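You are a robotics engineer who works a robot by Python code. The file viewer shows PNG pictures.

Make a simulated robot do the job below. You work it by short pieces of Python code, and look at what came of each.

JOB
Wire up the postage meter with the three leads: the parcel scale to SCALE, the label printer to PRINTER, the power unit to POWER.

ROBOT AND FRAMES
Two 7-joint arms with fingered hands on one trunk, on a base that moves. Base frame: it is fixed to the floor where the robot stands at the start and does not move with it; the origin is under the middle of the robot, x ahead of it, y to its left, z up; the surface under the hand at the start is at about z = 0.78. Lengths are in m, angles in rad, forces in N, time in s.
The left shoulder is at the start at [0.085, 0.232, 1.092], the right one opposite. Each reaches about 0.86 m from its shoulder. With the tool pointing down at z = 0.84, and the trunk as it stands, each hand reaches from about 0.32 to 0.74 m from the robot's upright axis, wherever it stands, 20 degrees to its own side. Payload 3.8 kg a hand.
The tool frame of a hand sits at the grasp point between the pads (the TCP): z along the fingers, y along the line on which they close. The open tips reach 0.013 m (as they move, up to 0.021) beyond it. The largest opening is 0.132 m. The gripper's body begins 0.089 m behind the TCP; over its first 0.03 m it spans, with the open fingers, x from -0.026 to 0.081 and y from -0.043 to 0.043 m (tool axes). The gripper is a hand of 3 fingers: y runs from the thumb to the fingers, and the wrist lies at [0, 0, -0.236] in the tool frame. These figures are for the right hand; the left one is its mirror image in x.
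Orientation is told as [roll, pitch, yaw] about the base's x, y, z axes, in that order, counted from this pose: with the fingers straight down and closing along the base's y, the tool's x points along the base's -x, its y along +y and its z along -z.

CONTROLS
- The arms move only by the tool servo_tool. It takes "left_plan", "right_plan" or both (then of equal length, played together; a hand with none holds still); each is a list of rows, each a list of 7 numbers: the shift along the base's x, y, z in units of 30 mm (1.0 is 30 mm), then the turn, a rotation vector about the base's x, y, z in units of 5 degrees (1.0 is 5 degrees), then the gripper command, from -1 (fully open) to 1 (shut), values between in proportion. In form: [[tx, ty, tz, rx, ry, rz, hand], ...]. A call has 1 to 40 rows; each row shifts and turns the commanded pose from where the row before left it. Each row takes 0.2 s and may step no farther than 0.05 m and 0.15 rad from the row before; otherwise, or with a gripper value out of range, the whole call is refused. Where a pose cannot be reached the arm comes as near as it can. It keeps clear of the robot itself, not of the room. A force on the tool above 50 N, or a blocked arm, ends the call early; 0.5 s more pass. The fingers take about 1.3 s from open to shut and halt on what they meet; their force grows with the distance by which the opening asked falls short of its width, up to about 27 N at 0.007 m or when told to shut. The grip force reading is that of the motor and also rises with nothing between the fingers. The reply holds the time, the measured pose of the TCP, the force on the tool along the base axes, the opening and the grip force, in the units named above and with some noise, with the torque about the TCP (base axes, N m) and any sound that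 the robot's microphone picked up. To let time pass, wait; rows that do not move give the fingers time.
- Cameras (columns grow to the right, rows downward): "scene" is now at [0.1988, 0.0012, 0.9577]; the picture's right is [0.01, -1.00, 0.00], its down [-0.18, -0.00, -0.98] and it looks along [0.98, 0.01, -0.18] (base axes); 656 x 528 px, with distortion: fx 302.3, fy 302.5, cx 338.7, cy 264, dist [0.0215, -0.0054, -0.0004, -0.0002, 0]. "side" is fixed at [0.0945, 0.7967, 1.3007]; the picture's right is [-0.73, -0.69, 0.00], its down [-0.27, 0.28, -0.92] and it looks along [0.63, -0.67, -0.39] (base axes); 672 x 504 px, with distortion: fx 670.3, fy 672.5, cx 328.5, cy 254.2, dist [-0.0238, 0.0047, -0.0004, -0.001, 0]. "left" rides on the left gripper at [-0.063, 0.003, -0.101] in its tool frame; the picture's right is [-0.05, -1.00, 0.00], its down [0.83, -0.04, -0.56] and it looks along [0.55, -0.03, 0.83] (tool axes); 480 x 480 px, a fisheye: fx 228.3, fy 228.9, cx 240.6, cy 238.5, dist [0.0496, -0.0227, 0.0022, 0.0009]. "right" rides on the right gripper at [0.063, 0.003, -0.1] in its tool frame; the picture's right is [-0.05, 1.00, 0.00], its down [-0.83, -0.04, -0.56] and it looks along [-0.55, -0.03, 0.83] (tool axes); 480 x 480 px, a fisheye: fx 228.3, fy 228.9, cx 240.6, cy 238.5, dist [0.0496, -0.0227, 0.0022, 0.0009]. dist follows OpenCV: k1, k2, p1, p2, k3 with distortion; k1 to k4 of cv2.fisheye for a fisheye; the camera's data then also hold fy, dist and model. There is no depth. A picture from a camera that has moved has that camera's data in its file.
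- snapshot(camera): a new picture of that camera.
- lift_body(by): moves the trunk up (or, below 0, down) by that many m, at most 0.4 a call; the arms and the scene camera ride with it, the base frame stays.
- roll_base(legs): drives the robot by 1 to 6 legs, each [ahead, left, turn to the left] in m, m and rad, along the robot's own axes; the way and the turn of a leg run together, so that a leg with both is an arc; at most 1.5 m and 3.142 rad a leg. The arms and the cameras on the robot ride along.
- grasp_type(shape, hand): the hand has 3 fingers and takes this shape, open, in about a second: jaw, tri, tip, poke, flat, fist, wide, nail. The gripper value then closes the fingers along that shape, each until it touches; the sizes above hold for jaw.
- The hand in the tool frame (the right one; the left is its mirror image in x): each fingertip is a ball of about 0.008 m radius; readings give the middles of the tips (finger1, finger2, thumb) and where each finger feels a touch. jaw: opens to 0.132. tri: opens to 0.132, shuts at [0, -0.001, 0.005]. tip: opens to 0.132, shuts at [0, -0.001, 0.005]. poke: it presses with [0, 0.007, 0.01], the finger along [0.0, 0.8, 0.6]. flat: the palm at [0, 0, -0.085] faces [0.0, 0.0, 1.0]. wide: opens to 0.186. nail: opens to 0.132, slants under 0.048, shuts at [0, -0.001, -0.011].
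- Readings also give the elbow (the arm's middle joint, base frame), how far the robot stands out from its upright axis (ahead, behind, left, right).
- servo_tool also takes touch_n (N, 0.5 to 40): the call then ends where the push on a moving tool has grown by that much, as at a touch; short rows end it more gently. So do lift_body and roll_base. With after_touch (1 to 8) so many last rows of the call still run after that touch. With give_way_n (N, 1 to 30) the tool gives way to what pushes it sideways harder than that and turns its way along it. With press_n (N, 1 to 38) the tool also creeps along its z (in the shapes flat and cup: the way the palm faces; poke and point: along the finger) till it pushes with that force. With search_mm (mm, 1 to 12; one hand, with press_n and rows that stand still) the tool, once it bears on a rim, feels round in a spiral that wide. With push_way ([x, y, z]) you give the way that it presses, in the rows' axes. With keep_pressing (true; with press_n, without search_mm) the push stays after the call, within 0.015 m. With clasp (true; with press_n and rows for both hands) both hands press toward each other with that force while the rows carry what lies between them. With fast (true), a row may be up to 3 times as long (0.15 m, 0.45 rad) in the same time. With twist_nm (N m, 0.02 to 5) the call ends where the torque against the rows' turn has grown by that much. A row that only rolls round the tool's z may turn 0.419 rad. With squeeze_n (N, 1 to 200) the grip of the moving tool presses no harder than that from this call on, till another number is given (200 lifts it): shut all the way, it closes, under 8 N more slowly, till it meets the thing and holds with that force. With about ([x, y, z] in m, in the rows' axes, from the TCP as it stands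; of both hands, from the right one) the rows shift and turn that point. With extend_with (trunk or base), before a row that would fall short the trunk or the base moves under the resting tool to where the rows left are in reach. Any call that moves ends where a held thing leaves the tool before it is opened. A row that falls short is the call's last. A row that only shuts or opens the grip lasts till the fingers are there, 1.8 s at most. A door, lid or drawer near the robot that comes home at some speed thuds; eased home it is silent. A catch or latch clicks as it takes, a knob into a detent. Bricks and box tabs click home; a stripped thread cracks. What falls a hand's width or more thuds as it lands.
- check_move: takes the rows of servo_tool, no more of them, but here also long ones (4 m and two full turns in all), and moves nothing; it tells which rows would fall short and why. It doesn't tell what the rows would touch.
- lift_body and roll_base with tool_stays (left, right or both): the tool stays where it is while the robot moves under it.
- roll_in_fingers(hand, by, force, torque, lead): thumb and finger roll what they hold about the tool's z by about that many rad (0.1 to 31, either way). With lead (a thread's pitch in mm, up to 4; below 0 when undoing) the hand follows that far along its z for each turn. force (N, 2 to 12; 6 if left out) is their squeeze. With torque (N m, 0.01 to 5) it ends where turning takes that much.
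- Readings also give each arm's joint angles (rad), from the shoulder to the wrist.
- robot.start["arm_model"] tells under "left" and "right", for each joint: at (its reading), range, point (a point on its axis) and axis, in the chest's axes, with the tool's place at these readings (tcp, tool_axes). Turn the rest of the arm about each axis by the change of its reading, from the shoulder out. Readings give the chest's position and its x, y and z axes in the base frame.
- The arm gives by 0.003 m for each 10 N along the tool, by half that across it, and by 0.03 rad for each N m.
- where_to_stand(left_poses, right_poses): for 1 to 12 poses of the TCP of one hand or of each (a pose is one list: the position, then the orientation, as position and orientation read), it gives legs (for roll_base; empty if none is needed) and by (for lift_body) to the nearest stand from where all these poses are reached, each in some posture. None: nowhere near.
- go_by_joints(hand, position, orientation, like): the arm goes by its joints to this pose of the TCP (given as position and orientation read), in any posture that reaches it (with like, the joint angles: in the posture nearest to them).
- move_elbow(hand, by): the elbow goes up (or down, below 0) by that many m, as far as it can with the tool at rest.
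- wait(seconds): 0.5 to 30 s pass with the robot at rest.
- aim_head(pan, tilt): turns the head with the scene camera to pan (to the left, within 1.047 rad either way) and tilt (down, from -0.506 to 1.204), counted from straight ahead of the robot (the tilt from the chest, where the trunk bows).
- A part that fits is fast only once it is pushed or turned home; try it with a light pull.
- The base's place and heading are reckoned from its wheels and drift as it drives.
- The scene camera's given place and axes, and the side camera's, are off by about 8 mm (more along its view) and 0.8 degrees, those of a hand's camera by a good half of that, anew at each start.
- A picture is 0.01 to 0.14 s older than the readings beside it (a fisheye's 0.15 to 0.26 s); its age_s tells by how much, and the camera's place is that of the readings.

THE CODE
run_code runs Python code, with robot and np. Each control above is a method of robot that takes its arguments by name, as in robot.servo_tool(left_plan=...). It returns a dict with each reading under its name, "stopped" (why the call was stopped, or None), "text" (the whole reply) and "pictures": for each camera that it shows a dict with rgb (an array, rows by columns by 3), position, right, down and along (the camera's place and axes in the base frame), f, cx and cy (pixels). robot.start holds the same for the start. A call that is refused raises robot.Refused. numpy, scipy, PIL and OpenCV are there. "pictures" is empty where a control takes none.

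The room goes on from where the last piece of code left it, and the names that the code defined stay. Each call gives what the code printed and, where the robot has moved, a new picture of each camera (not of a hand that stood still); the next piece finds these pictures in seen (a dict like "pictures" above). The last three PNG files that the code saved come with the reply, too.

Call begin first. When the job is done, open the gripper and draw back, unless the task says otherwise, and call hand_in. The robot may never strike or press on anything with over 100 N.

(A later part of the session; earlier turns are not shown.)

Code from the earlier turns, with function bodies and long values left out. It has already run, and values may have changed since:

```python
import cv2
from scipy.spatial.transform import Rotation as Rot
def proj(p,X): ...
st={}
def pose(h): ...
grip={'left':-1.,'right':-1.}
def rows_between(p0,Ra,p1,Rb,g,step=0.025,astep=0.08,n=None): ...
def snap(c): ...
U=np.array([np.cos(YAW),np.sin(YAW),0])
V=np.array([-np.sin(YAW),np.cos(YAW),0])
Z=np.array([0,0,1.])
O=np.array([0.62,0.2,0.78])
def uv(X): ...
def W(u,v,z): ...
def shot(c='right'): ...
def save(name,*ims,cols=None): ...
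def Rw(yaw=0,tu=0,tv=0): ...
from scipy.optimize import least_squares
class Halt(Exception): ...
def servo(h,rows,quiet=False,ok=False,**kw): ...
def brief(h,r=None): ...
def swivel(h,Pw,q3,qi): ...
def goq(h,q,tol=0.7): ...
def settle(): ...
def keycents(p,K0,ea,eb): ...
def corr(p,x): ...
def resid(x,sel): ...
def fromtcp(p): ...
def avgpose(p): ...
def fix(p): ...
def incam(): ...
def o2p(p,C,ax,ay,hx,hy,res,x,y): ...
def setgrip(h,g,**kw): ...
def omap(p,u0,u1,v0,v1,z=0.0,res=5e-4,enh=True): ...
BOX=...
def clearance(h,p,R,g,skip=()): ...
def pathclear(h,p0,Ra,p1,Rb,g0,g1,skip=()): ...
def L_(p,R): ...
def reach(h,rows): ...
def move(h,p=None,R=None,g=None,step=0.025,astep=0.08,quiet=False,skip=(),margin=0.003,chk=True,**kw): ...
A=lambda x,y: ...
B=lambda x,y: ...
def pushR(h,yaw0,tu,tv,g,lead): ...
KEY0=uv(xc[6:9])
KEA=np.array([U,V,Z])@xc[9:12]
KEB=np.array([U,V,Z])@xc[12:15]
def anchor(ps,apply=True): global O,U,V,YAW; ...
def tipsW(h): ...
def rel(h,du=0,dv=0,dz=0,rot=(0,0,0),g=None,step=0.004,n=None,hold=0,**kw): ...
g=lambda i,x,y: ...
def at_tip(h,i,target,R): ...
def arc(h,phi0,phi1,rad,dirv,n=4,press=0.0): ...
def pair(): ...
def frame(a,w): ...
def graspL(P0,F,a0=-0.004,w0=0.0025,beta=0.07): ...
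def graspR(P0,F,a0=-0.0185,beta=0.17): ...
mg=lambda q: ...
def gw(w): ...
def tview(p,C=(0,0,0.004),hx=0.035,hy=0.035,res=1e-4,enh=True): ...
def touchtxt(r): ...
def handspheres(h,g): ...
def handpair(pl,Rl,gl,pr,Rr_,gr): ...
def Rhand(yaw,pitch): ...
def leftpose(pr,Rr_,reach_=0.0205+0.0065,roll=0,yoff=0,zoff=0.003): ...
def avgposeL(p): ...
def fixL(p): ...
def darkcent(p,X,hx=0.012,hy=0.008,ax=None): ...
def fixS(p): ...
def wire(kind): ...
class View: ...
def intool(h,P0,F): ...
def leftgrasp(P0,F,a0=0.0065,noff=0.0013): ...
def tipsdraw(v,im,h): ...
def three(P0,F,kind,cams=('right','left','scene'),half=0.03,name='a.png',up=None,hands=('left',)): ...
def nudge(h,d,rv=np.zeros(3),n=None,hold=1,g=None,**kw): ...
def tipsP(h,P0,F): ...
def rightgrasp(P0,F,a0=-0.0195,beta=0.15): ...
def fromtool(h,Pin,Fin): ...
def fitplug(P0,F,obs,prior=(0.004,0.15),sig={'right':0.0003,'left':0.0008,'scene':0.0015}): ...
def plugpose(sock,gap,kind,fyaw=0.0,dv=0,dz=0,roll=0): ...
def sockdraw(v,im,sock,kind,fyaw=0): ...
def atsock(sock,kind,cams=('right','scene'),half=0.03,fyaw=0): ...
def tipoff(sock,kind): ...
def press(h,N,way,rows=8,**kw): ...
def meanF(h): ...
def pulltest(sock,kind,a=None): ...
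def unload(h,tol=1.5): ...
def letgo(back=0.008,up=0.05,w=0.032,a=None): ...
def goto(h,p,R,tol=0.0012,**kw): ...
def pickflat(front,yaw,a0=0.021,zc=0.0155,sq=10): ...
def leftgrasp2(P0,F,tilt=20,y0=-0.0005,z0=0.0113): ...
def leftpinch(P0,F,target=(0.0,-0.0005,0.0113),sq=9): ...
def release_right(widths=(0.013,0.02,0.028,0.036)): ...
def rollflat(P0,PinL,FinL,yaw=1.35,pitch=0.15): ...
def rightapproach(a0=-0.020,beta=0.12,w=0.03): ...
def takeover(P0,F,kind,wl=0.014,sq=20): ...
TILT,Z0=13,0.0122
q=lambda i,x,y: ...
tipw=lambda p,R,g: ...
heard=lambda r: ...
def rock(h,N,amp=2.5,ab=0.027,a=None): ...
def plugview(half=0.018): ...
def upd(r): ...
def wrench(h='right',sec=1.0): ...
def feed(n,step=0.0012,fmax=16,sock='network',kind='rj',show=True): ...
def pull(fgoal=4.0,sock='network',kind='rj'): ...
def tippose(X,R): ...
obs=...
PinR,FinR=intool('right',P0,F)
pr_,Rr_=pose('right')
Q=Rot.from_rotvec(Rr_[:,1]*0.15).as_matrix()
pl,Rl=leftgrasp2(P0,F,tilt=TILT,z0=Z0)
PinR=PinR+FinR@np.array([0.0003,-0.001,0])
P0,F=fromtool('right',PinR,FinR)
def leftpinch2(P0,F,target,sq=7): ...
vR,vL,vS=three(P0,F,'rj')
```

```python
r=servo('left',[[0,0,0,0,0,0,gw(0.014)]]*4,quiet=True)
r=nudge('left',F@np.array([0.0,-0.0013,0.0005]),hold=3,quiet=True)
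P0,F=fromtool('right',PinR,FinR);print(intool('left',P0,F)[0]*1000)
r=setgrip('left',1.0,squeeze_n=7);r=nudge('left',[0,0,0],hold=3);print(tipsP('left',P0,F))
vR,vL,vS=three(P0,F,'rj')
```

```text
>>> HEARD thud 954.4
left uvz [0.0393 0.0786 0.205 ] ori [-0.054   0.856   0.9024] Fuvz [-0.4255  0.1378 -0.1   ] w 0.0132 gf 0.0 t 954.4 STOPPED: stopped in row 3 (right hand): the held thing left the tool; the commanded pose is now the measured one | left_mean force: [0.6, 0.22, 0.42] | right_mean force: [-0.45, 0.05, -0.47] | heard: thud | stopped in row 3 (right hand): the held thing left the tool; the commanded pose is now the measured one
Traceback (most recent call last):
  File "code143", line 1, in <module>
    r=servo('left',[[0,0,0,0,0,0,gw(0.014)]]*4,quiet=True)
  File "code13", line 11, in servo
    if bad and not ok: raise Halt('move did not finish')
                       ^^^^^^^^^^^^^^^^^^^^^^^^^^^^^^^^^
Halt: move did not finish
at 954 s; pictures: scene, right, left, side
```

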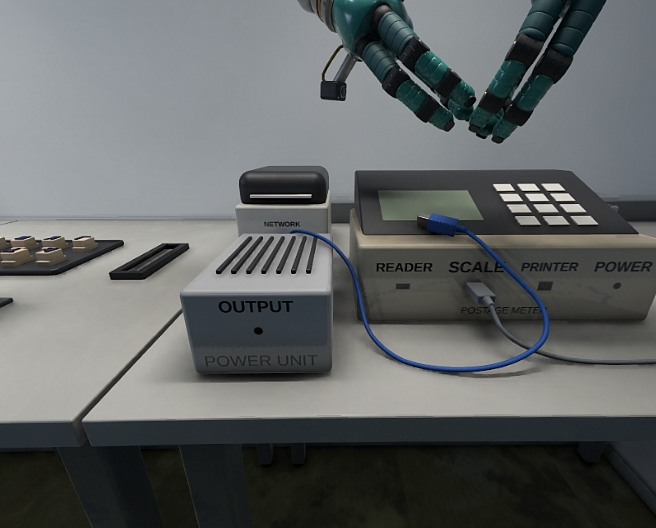

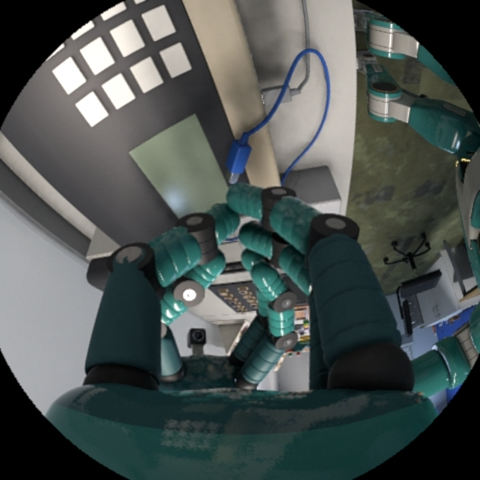

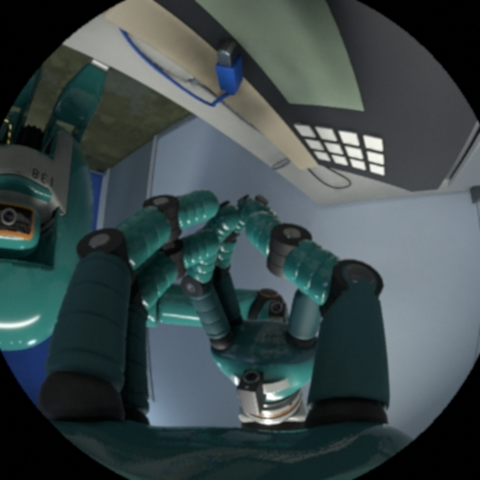

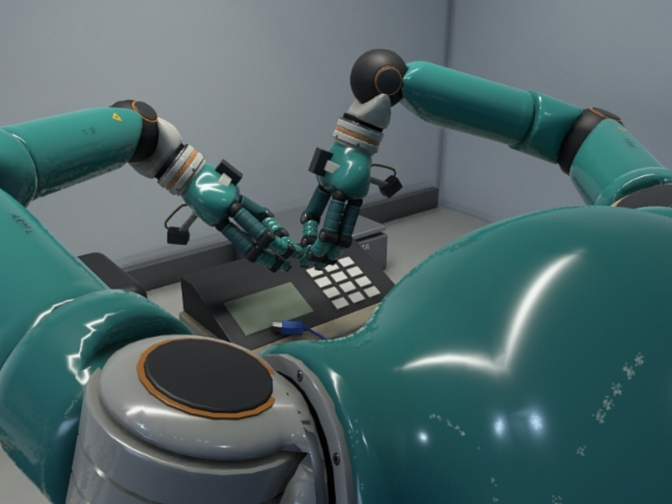

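```python
grip['left']=gw(0.014)
pl,Rl=pose('left')
r=move('left',pl-Rl[:,2]*0.05+Z*0.02,Rl,step=0.012,quiet=True)
r=move('left',W(0.06,0.30,0.32),Rw(1.0,-0.8,0),quiet=True)
r=move('left',W(0.06,0.45,0.38),Rw(0,-0.2,0),quiet=True)
setgrip('right',gw(0.05))
ps=[]
for p_,R_ in [(W(0.02,0.06,0.17),Rw(np.pi/2,0,-0.1)),(W(0.0,0.075,0.15),Rw(0.3,0,-0.1))]:
    r=move('right',p_,R_,step=0.015,quiet=True);settle();ps.append(fix(shot()))
ps.append(fixS(snap('scene')))
C=W(0.022,0.085,0.09)
vs=[View(p,C,half=0.04,up=(V if i==0 else Z)) for i,p in enumerate(ps)]
save('a.png',*[v.im for v in vs])
```

```text
at 969 s; pictures: scene, right, left, side, a.png
```

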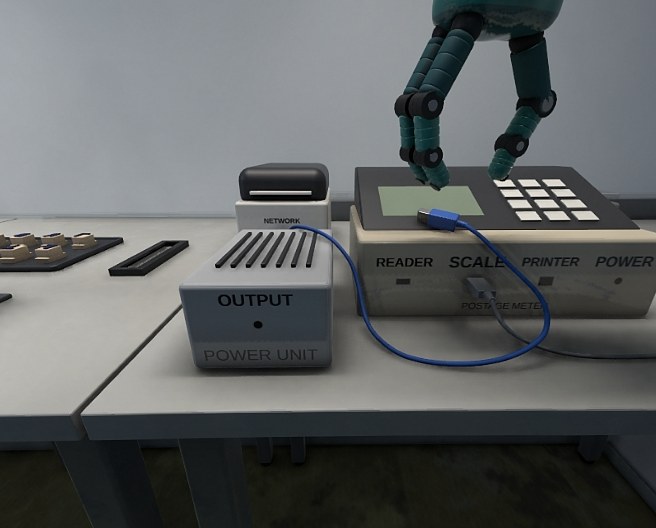

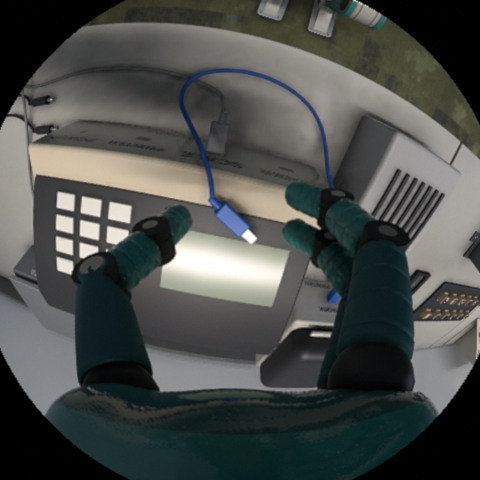

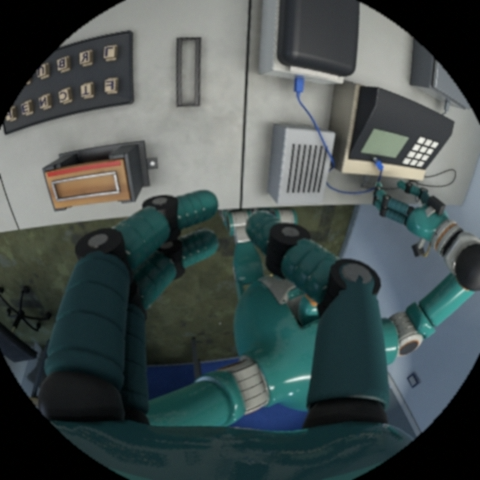

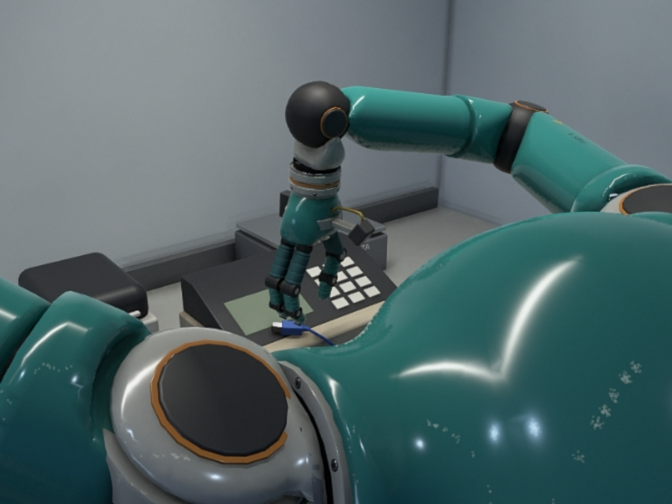

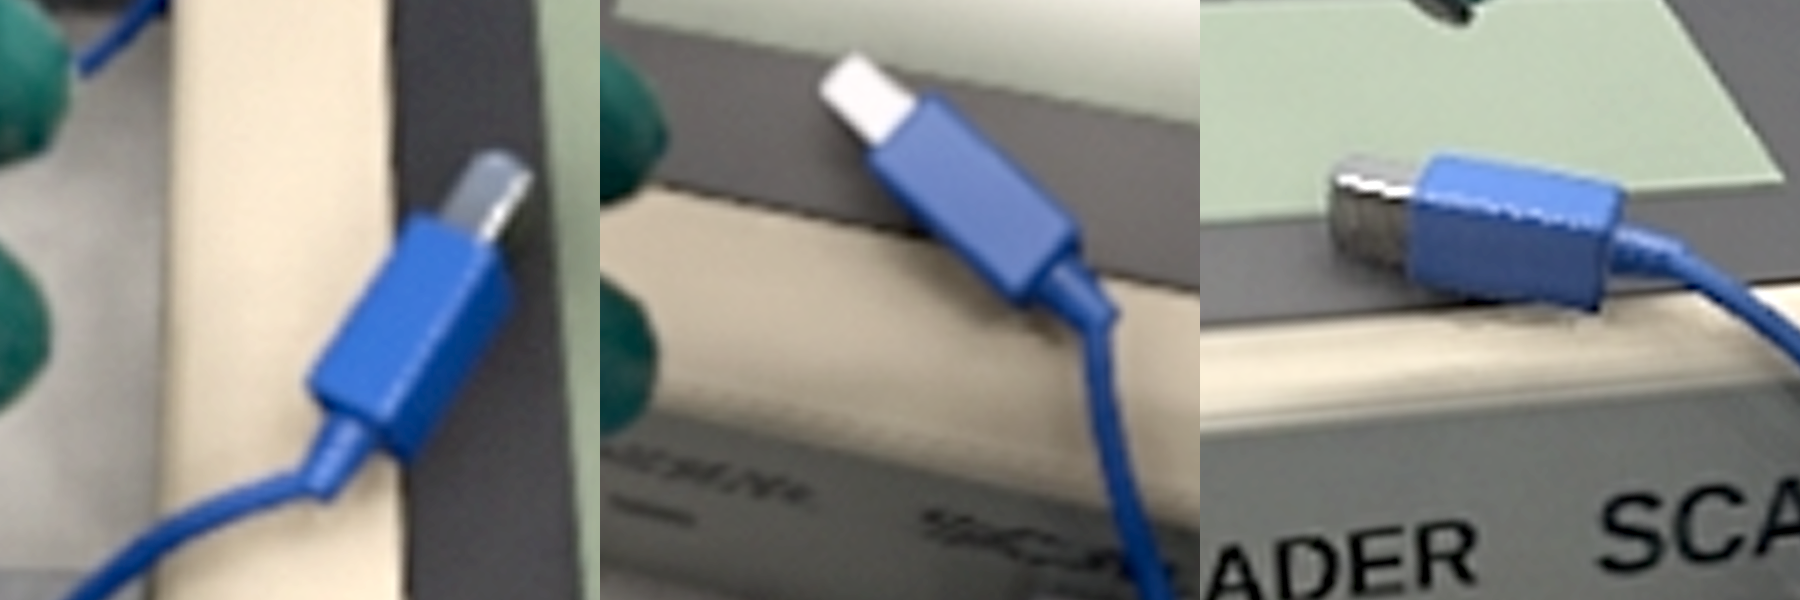

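```python
a0_=U*np.cos(1.0)+V*np.sin(1.0);F0=frame(a0_,Z)@Rot.from_rotvec([-0.35,0,0]).as_matrix();P0=W(0.034,0.093,0.093)
obs=[(vs[0],(0,7.5,-6),(412,213)),(vs[0],(0,7.5,6),(482,243)),(vs[0],(-26,7.5,-6),(305,383)),(vs[0],(-26,7.5,6),(378,422)),(vs[0],(-26,-7.5,6),(408,464)),(vs[0],(0,-7.5,6),(515,290)),(vs[0],(-38,0,0),(315,488)),
(vs[1],(0,7.5,-6),(265,152)),(vs[1],(0,7.5,6),(330,93)),(vs[1],(-26,7.5,-6),(412,296)),(vs[1],(-26,7.5,6),(478,225)),(vs[1],(-38,0,0),(502,322)),
(vs[2],(0,7.5,-6),(215,190)),(vs[2],(0,-7.5,-6),(210,280)),(vs[2],(-26,-7.5,-6),(398,310)),(vs[2],(-26,7.5,-6),(408,225)),(vs[2],(0,7.5,6),(238,154)),(vs[2],(-26,7.5,6),(422,187))]
P0,F=fitplug(P0,F0,obs,prior=(0.02,0.5),sig={'right':0.0006,'left':0.0008,'scene':0.0015})
B_=np.array([U,V,Z]);print(uv(P0),(B_@F).round(3))
for m in [(0,-7.5,-6),(0,-7.5,6),(-26,-7.5,-6),(-26,-7.5,6)]: print(m,uv(P0+F@np.array(m)*1e-3))
save('a.png',*[v.drawn(P0,F,'rj') for v in vs])
print(uv(O+np.array([U,V,Z]).T@KEY0),KEA,KEB)
for (x,y) in [(400,300),(392,100)]:
    s=least_squares(lambda q:vs[0].px(W(q[0],q[1],0.081))[0]-np.array([x,y]),[0.03,0.08],x_scale=0.001);print('foot',s.x)
```

```text
fit shift [ 1.1  1.1 10. ] turn a,w,n [ 0.5 -1.   9.9] view offs [ 0.1  0.1 -0.2 -0.1  0.  -0.6] res mm [-0.6 -0.2  0.8  0.1 -0.1 -0.3  1.  -0.4  0.6 -0.3 -0.9  0.8 -0.5  2.   0.1  0.8 -0.1 -0.1 -0.1 -0.7 -0.3 -0.3  1.3  1.   0.4 -0.   0.1  0.  -0.8  1.2 -0.5
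  0.5  0.4 -1.  -0.  -0.4]
[0.0422 0.089  0.0975] [[ 0.496 -0.371  0.785]
 [ 0.852  0.033 -0.523]
 [ 0.168  0.928  0.333]]
(0, -7.5, -6) [0.0403 0.0919 0.0886]
(0, -7.5, 6) [0.0497 0.0856 0.0925]
(-26, -7.5, -6) [0.0274 0.0697 0.0842]
(-26, -7.5, 6) [0.0368 0.0635 0.0882]
[ 0.0551 -0.08    0.0966] [-0.0001  0.0299  0.    ] [0.02   0.     0.0092]
foot [0.0371 0.0897]
foot [0.0368 0.1228]
at 969 s; pictures: a.png
```

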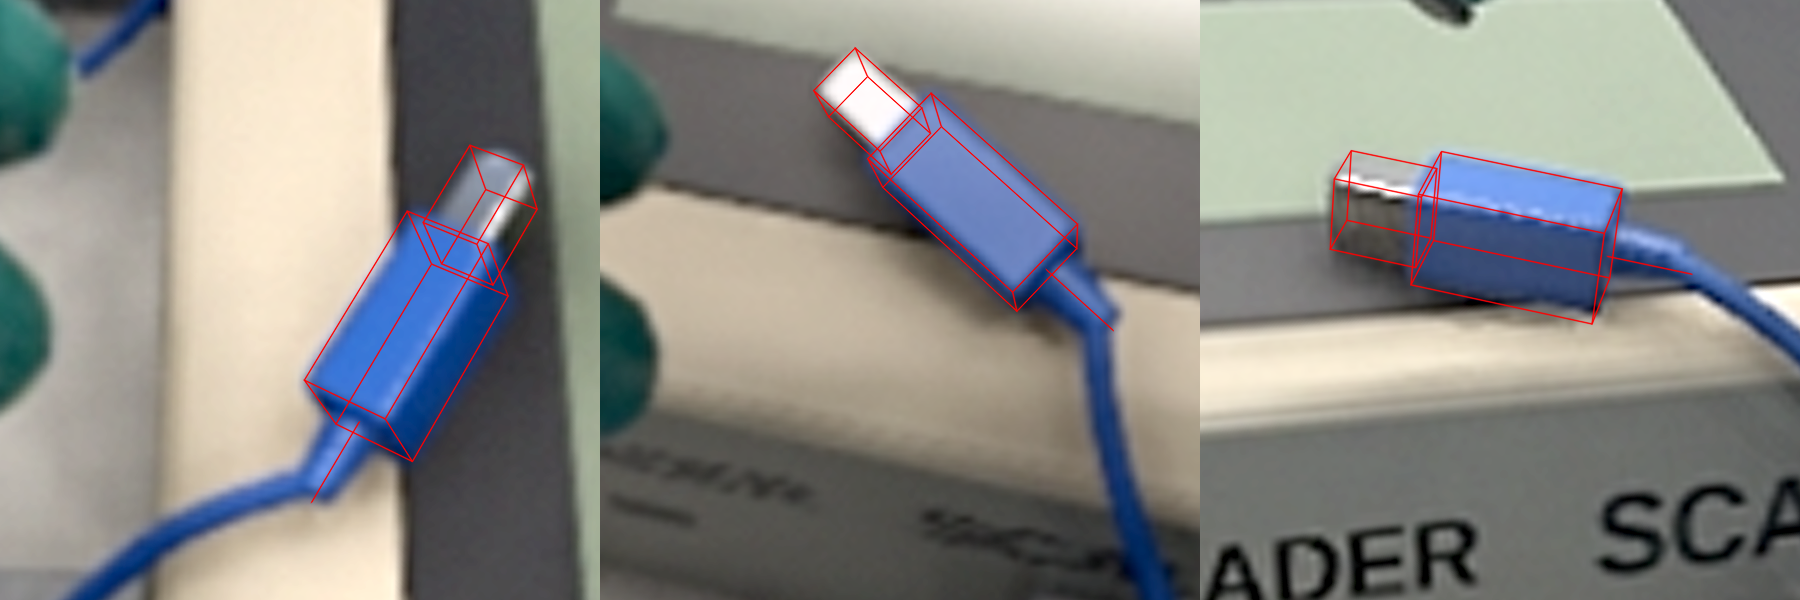

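```python
from scipy import ndimage as ndi
def bluemask(p):
    im=p['rgb'].astype(float);return np.clip((im[...,2]-0.5*(im[...,0]+im[...,1]))/(im.sum(2)+30),0,1)
def cordpts(ps,box,mask=bluemask,res=0.001,thr=0.12):
    g=np.stack(np.meshgrid(*[np.arange(box[2*i],box[2*i+1],res) for i in range(3)],indexing='ij'),-1).reshape(-1,3)
    X=O+g@np.array([U,V,Z]);sc=np.ones(len(g))
    for p in ps:
        q=proj(p,X);sc=np.minimum(sc,ndi.map_coordinates(mask(p),[q[:,1],q[:,0]],order=1))
    k=sc>thr;return g[k],sc[k]
g,s=cordpts(ps,[-0.09,0.03,-0.01,0.07,0.0,0.1])
S0=uv(P0-F[:,0]*0.038);d=np.linalg.norm(g-S0,axis=1);print(S0)
cord=[]
for r_ in np.arange(0.01,0.11,0.01):
    k=(abs(d-r_)<0.002)&(g[:,0]<S0[0])
    if k.sum(): m=np.average(g[k],0,s[k]);cord.append(m);print(round(r_,2),m,k.sum(),(g[k].std(0)*1000).round(1))
Pplug,Fplug=P0.copy(),F.copy()
```

```text
[0.0233 0.0566 0.0911]
0.01 [0.0135 0.0562 0.0907] 45 [1.1 0.8 1.4]
0.02 [0.0043 0.0521 0.0868] 46 [1.  1.  1.2]
0.03 [-0.0035  0.0469  0.0816] 61 [1.  1.  1.4]
0.04 [-0.0101  0.0413  0.0755] 63 [1.  1.  1.6]
0.05 [-0.0159  0.0353  0.069 ] 63 [1.  1.2 1.3]
0.06 [-0.0217  0.0289  0.0627] 50 [1.  1.  1.4]
0.07 [-0.0273  0.0228  0.0566] 47 [1.  1.  1.2]
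0.08 [-0.0332  0.0171  0.0506] 55 [1.  1.  1.3]
0.09 [-0.0398  0.0132  0.0439] 67 [1.3 0.8 1.5]
0.1 [-0.0513  0.015   0.0391] 247 [4.5 3.6 3.9]
at 969 s; pictures: none, as the robot has not moved
```

```python
BOX['meter']=[0.004,0.196,-0.134,0.169,0.084];BOX['greycord']=[-0.05,-0.02,0.036,0.054,0.042]
cord=np.array(cord)
def cordgrip(r_,roll):
    c=np.array([np.interp(r_,np.arange(1,11)*0.01,cord[:,i]) for i in range(3)])
    f=lambda x:np.array([np.interp(x,np.arange(1,11)*0.01,cord[:,i]) for i in range(3)])
    d=B_.T@(f(r_-0.012)-f(r_+0.012));d/=np.linalg.norm(d)
    z=-Z+d*d[2];z/=np.linalg.norm(z);z=Rot.from_rotvec(d*roll).apply(z)
    x=-d;R=np.array([x,np.cross(z,x),z]).T
    return W(*c)-z*0.0045,R
for r_ in (0.045,0.05,0.06):
    for roll in (-0.9,-0.6,-0.3,0):
        p_,R_=cordgrip(r_,roll);c=clearance('left',p_,R_,gw(0.02));print(r_,roll,round(c[0],4),c[1],'wrist',uv(p_-R_[:,2]*0.236).round(3))
for dv,du in [(0.2,0.0),(0.25,0.04),(0.3,0.04)]:
    p_,R_=cordgrip(0.05,-0.5)
    print(dv,du,reach('left',rows_between(*pose('left'),p_+V*dv+U*du,R_,gw(0.02),0.025,0.08)).split('\n')[0][:260])
```

```text
0.045 -0.9 -0.0007 greyplug wrist [-0.209  0.109  0.192]
0.045 -0.6 0.0024 meter wrist [-0.193  0.051  0.232]
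0.045 -0.3 -0.0013 meter wrist [-0.16  -0.008  0.257]
0.045 0 -0.0041 meter wrist [-0.115 -0.063  0.265]
0.05 -0.9 -0.0036 greyplug wrist [-0.214  0.1    0.189]
0.05 -0.6 0.0013 greyplug wrist [-0.196  0.043  0.228]
0.05 -0.3 0.0012 meter wrist [-0.162 -0.015  0.253]
0.05 0 -0.0016 meter wrist [-0.115 -0.069  0.262]
0.06 -0.9 -0.0062 greycord wrist [-0.22   0.091  0.183]
0.06 -0.6 -0.0031 greycord wrist [-0.201  0.034  0.223]
0.06 -0.3 0.0008 greycord wrist [-0.166 -0.023  0.248]
0.06 0 0.0032 meter wrist [-0.118 -0.076  0.256]
0.2 0.0 every row is in reach
0.25 0.04 every row is in reach
0.3 0.04 every row is in reach
at 969 s; pictures: scene, side
```

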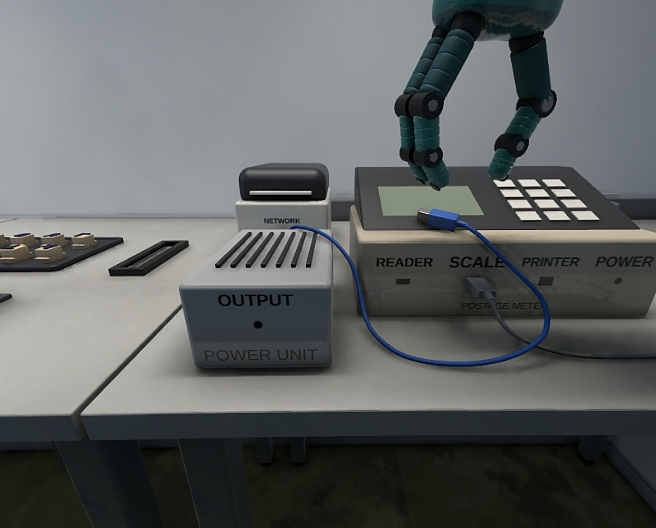

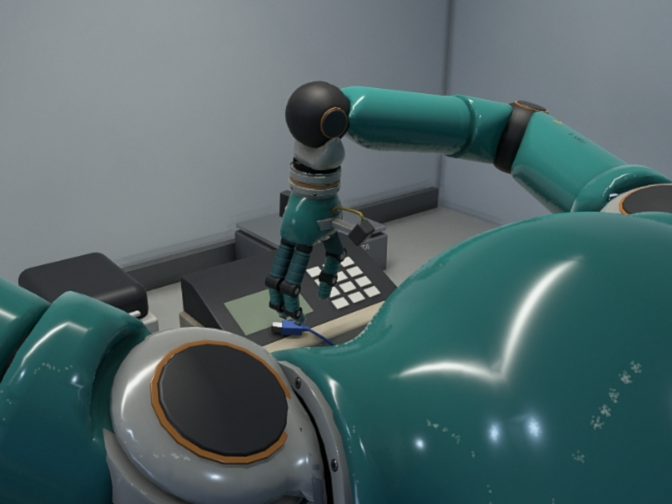

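```python
r=move('right',W(0.03,0.04,0.23),Rw(0.6),quiet=True)
r=upd(robot.roll_base(legs=[[-0.03,-0.22,0]]));print(r['stopped'],st['robot x, y, heading'])
pa=[]
for p_,R_ in [(W(0.03,-0.12,0.19),Rw(np.pi/2)),(W(0.02,-0.06,0.18),Rw(0,0,-0.4))]:
    r=move('right',p_,R_,quiet=True);settle();pa.append(fix(shot()))
x=anchor(pa)
ps=[]
for p_,R_ in [(W(-0.03,0.0,0.16),Rw(1.3,0,-0.1)),(W(-0.03,0.04,0.15),Rw(0.1,0,-0.1))]:
    r=move('right',p_,R_,step=0.02,quiet=True);settle();ps.append(fix(shot()))
ps.append(fixS(snap('scene')))
B_=np.array([U,V,Z])
g,s=cordpts(ps,[-0.09,0.03,-0.01,0.07,0.0,0.1]);d=np.linalg.norm(g-S0,axis=1);cord2=[]
for r_ in np.arange(0.01,0.105,0.01):
    k=(abs(d-r_)<0.002)&(g[:,0]<S0[0])
    m=np.average(g[k],0,s[k]) if k.sum() else np.full(3,np.nan);cord2.append(m);print(round(r_,2),m,k.sum())
r=move('right',W(-0.02,-0.2,0.22),Rw(0.3),quiet=True)
```

```text
None [0.1406, 0.2297, -0.134]
keypad shift [ 0.0001  0.0001 -0.0016 -0.0059] rms 2.14 [8, 12]
0.01 [0.0178 0.0581 0.0947] 123
0.02 [0.0045 0.0503 0.0884] 54
0.03 [-0.0031  0.0452  0.0834] 125
0.04 [-0.01    0.0393  0.0778] 135
0.05 [-0.0157  0.0335  0.0703] 140
0.06 [-0.0217  0.0268  0.0653] 134
0.07 [-0.027   0.0208  0.0585] 80
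0.08 [-0.0327  0.0151  0.0521] 60
0.09 [-0.0394  0.0111  0.0454] 69
0.1 [-0.0475  0.01    0.038 ] 112
at 993 s; pictures: scene, right, left, side
```

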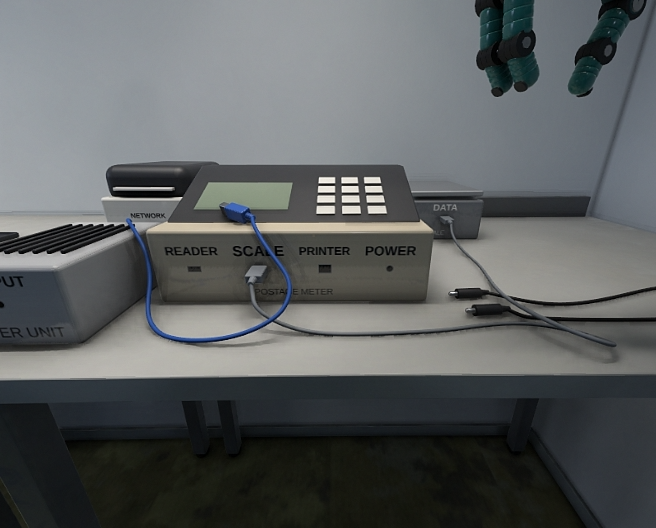

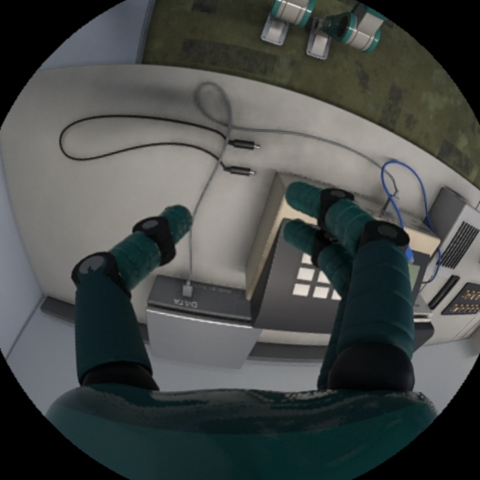

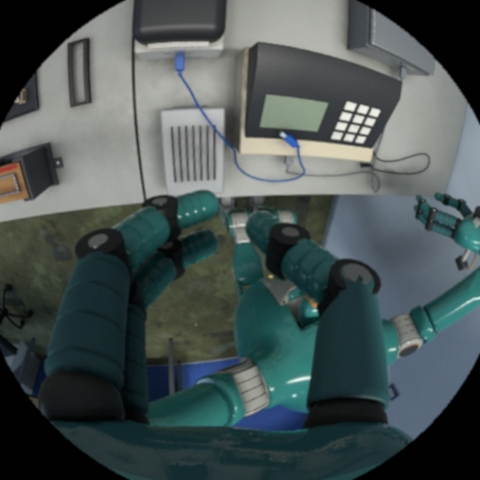

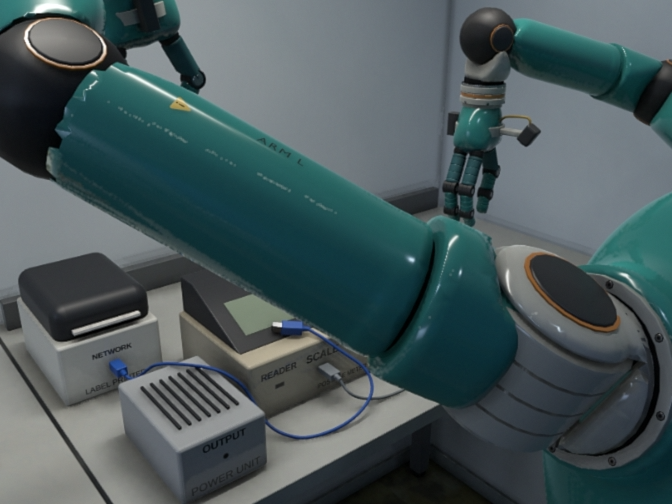

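```python
pb=[pa[1]]
for p_,R_ in [(W(0.04,-0.06,0.18),Rw(0.3)),(W(-0.02,-0.05,0.17),Rw(0.0,0,-0.1))]:
    r=move('right',p_,R_,g=gw(0.09),quiet=True);settle();pb.append(fix(shot()))
for p in pb: anchor([p],apply=False)
save('a.png',*[p['rgb'] for p in pb])
```

```text
keypad shift [-0.0007 -0.     -0.0011 -0.    ] rms 2.36 [12]
keypad shift [ 0.0002 -0.0007 -0.0005  0.0091] rms 0.05 [11]
keypad shift [-0.0009 -0.0012 -0.0003  0.0078] rms 0.04 [12]
at 997 s; pictures: scene, right, side, a.png
```

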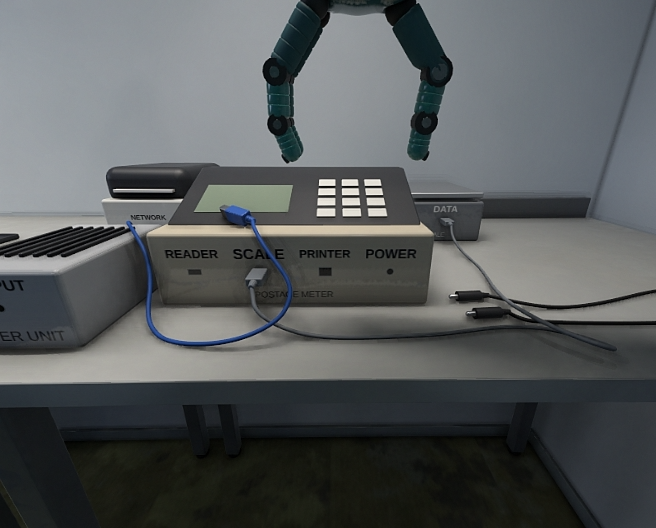

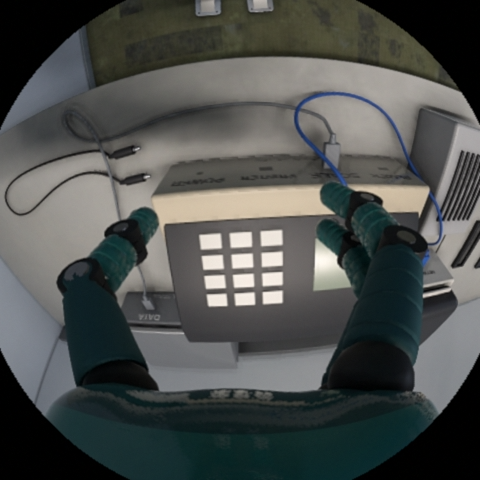

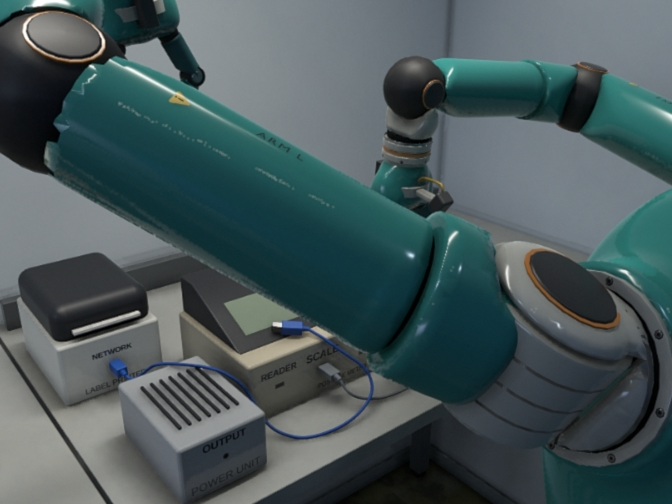

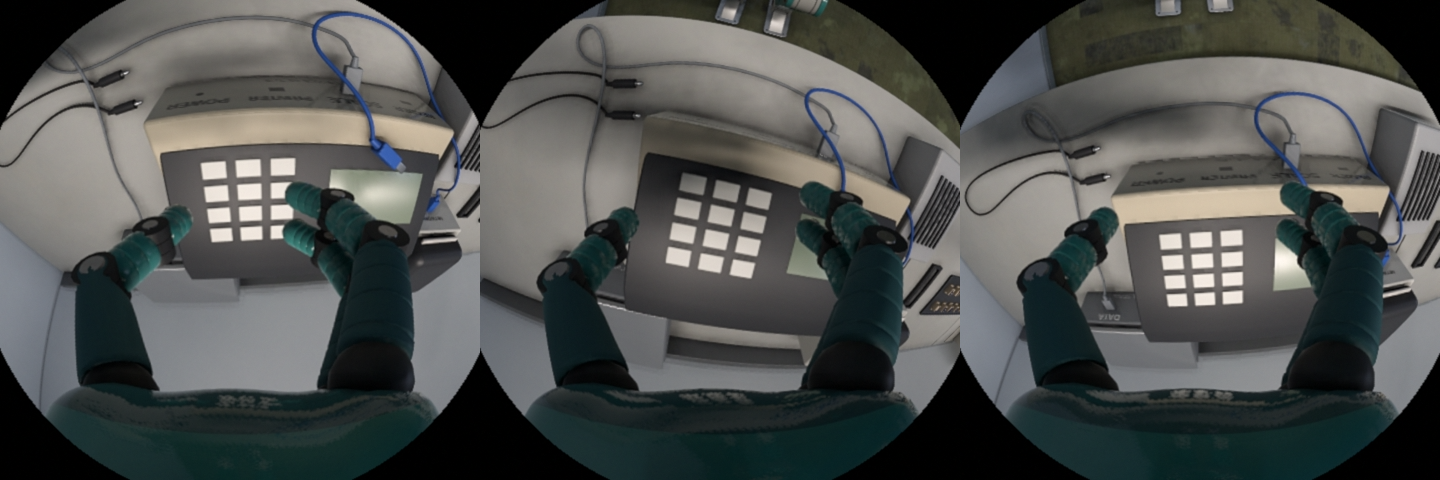

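```python
anchor(pb[1:]);B_=np.array([U,V,Z])
g,s=cordpts([ps[0],ps[1],pb[0],ps[2]],[-0.09,0.03,-0.01,0.07,0.0,0.1]);d=np.linalg.norm(g-S0,axis=1);cord2=[]
for r_ in np.arange(0.01,0.105,0.01):
    k=(abs(d-r_)<0.002)&(g[:,0]<S0[0])
    m=np.average(g[k],0,s[k]) if k.sum() else np.full(3,np.nan);cord2.append(m)
print(((np.array(cord2)-cord)*1000).round(1))
best=[]
for r_ in (0.042,0.046,0.05,0.055):
    for roll in (-0.7,-0.6,-0.5,-0.4,-0.3):
        for yw in (-0.25,0,0.25):
            p_,R_=cordgrip(r_,roll);R_=R_@Rot.from_rotvec([0,0,yw]).as_matrix()
            c=clearance('left',p_,R_,gw(0.016));best.append((round(c[0],4),r_,roll,yw,c[1]))
for b in sorted(best)[::-1][:8]:print(b)
```

```text
keypad shift [ 0.0003 -0.0009 -0.001   0.0089] rms 0.33 [11, 12]
[[ 3.9  1.9  3.5]
 [ 0.  -1.2  1.2]
 [ 0.1 -1.1  1.6]
 [-0.2 -1.3  2.1]
 [ 0.  -1.1  1. ]
 [-0.2 -1.4  2.2]
 [-0.1 -1.1  1.5]
 [ 0.1 -1.   1.1]
 [-0.1 -0.9  0.9]
 [ 3.1 -3.6 -1.5]]
(np.float64(0.0064), 0.055, -0.3, 0.25, 'greycord')
(np.float64(0.0057), 0.05, -0.4, 0.25, 'greyplug')
(np.float64(0.005), 0.055, -0.4, 0.25, 'greycord')
(np.float64(0.0049), 0.046, -0.5, 0.25, 'meter')
(np.float64(0.0048), 0.05, -0.3, 0.25, 'meter')
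(np.float64(0.0044), 0.055, -0.3, 0, 'greycord')
(np.float64(0.0042), 0.046, -0.6, 0.25, 'greyplug')
(np.float64(0.004), 0.05, -0.5, 0.25, 'greyplug')
at 997 s; pictures: none, as the robot has not moved
```

```python
cord=cord+np.array([0,-0.001,0.001])
pc,Rc=cordgrip(0.05,-0.42);Rc=Rc@Rot.from_rotvec([0,0,0.22]).as_matrix();gc=gw(0.016)
print(uv(pc),clearance('left',pc,Rc,gc))
r=move('right',W(-0.02,-0.13,0.15),Rhand(1.45,0.3),g=gw(0.06),quiet=True)
r=move('left',W(-0.03,0.12,0.24),Rw(0.4,-0.1,-0.4),g=gc)
r=move('left',pc-Rc[:,2]*0.07,Rc,step=0.015,quiet=True)
r=goto('left',pc-Rc[:,2]*0.022,Rc,step=0.008)
def cordviews(C,half=0.04,name='a.png',hands=('left',)):
    vs=[View(p,C,half=half,up=Z) for p in (fix(shot()),fixL(shot('left')),fixS(snap('scene')))];ims=[]
    for v in vs:
        im=v.im.copy()
        for h in hands: im=tipsdraw(v,im,h)
        for c in cord[1:9]: q=v.px(W(*c))[0];cv2.circle(im,(int(q[0]),int(q[1])),3,(255,0,0),-1)
        ims.append(im)
    save(name,*ims);return vs
vs=cordviews(pc);print(st['left_joint angles'],uv(np.array(st['left_elbow'])))
```

```text
[-0.019   0.0338  0.0733] (np.float64(0.0056859272749421996), 'meter', array([-0.   , -0.016,  0.004]))
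left uvz [-0.0303  0.1166  0.2402] ori [-0.265  -0.325   0.4454] Fuvz [0.2967 0.0441 0.3   ] w 0.0157 gf 0.0 t 1003.5
left uvz [-0.0337  0.0311  0.0917] ori [-0.248  -0.719   0.5414] Fuvz [-0.1577  0.381   0.1   ] w 0.0157 gf 0.1 t 1008.9 | left_mean force: [0.32, 0.36, -0.06] | right_mean force: [0.0, 0.29, 0.36]
[2.267, 0.763, -1.756, 2.405, -2.171, 1.644, 1.068] [-0.0879  0.2515  0.3927]
at 1009 s; pictures: scene, right, left, side, a.png
```

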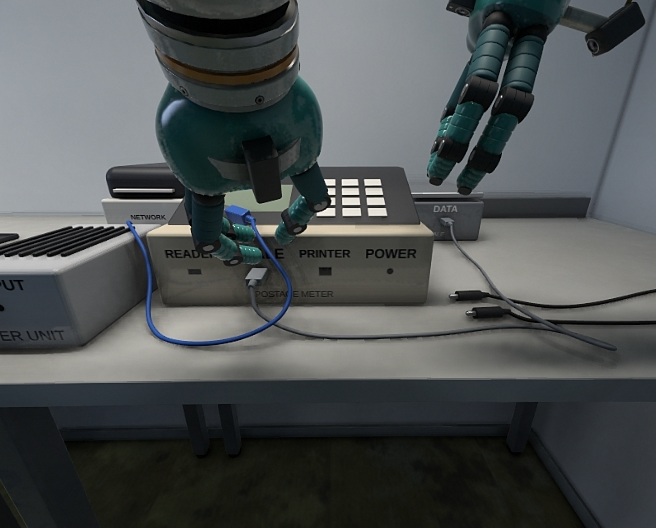

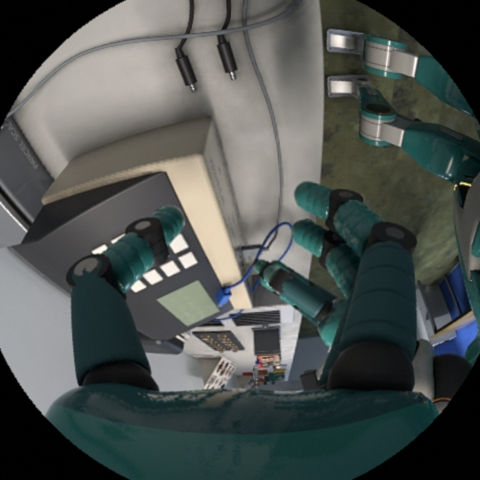

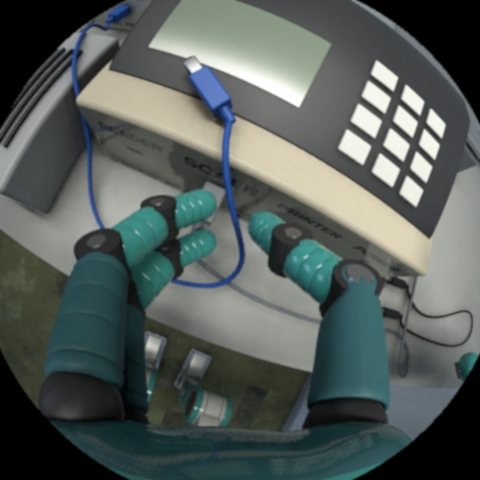

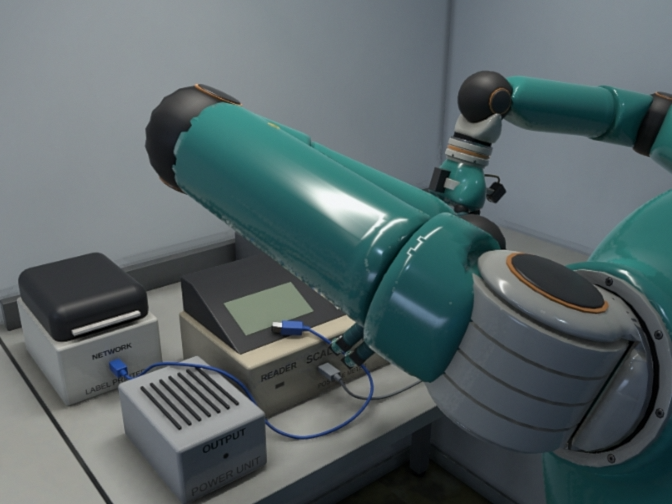

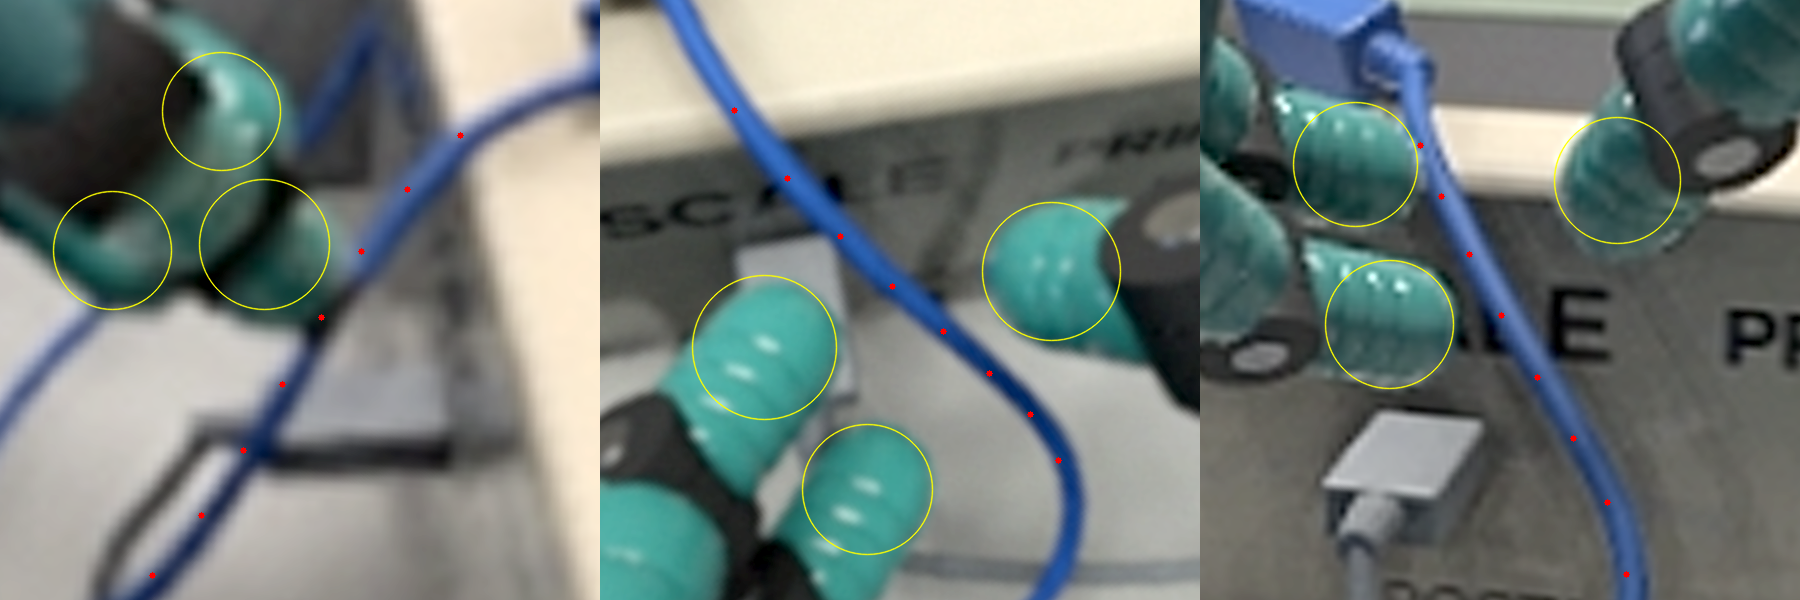

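```python
r=goto('left',pc+Rc[:,2]*0.001,Rc,step=0.003,touch_n=2.5,ok=True,chk=False)
p_,R_=pose('left');print([(R_.T@(W(*c)-p_)*1000).round(1).tolist() for c in cord[2:7]])
vs=cordviews(pc,name='b.png')
r=setgrip('left',1.0,squeeze_n=10);r=nudge('left',[0,0,0],hold=3);print(st['left_fingertips'])
vs=cordviews(pc)
```

```text
left uvz [-0.0193  0.034   0.0725] ori [-0.252  -0.716   0.5404] Fuvz [-0.3261  0.1538 -0.4   ] w 0.0157 gf 0.1 t 1012.2 | left_mean force: [-0.34, 0.29, -0.12] | right_mean force: [0.13, -0.02, 0.09]
[[-21.5, 3.4, 4.7], [-11.0, 1.7, 4.0], [-0.7, -0.4, 4.2], [9.7, -3.1, 4.2], [19.6, -5.5, 4.2]]
left uvz [-0.0193  0.0331  0.0713] ori [-0.252  -0.716   0.5404] Fuvz [-0.0881  0.5935  0.4   ] w 0.0001 gf 10.1 t 1014.4 | left_mean force: [0.06, 0.29, -0.15] | right_mean force: [0.3, 0.27, 0.06]
[[-0.0118, 0.0074, 0.0055], [0.0123, 0.0047, 0.0058], [0.0004, -0.0061, 0.0053]]
at 1014 s; pictures: scene, left, side, b.png, a.png
```

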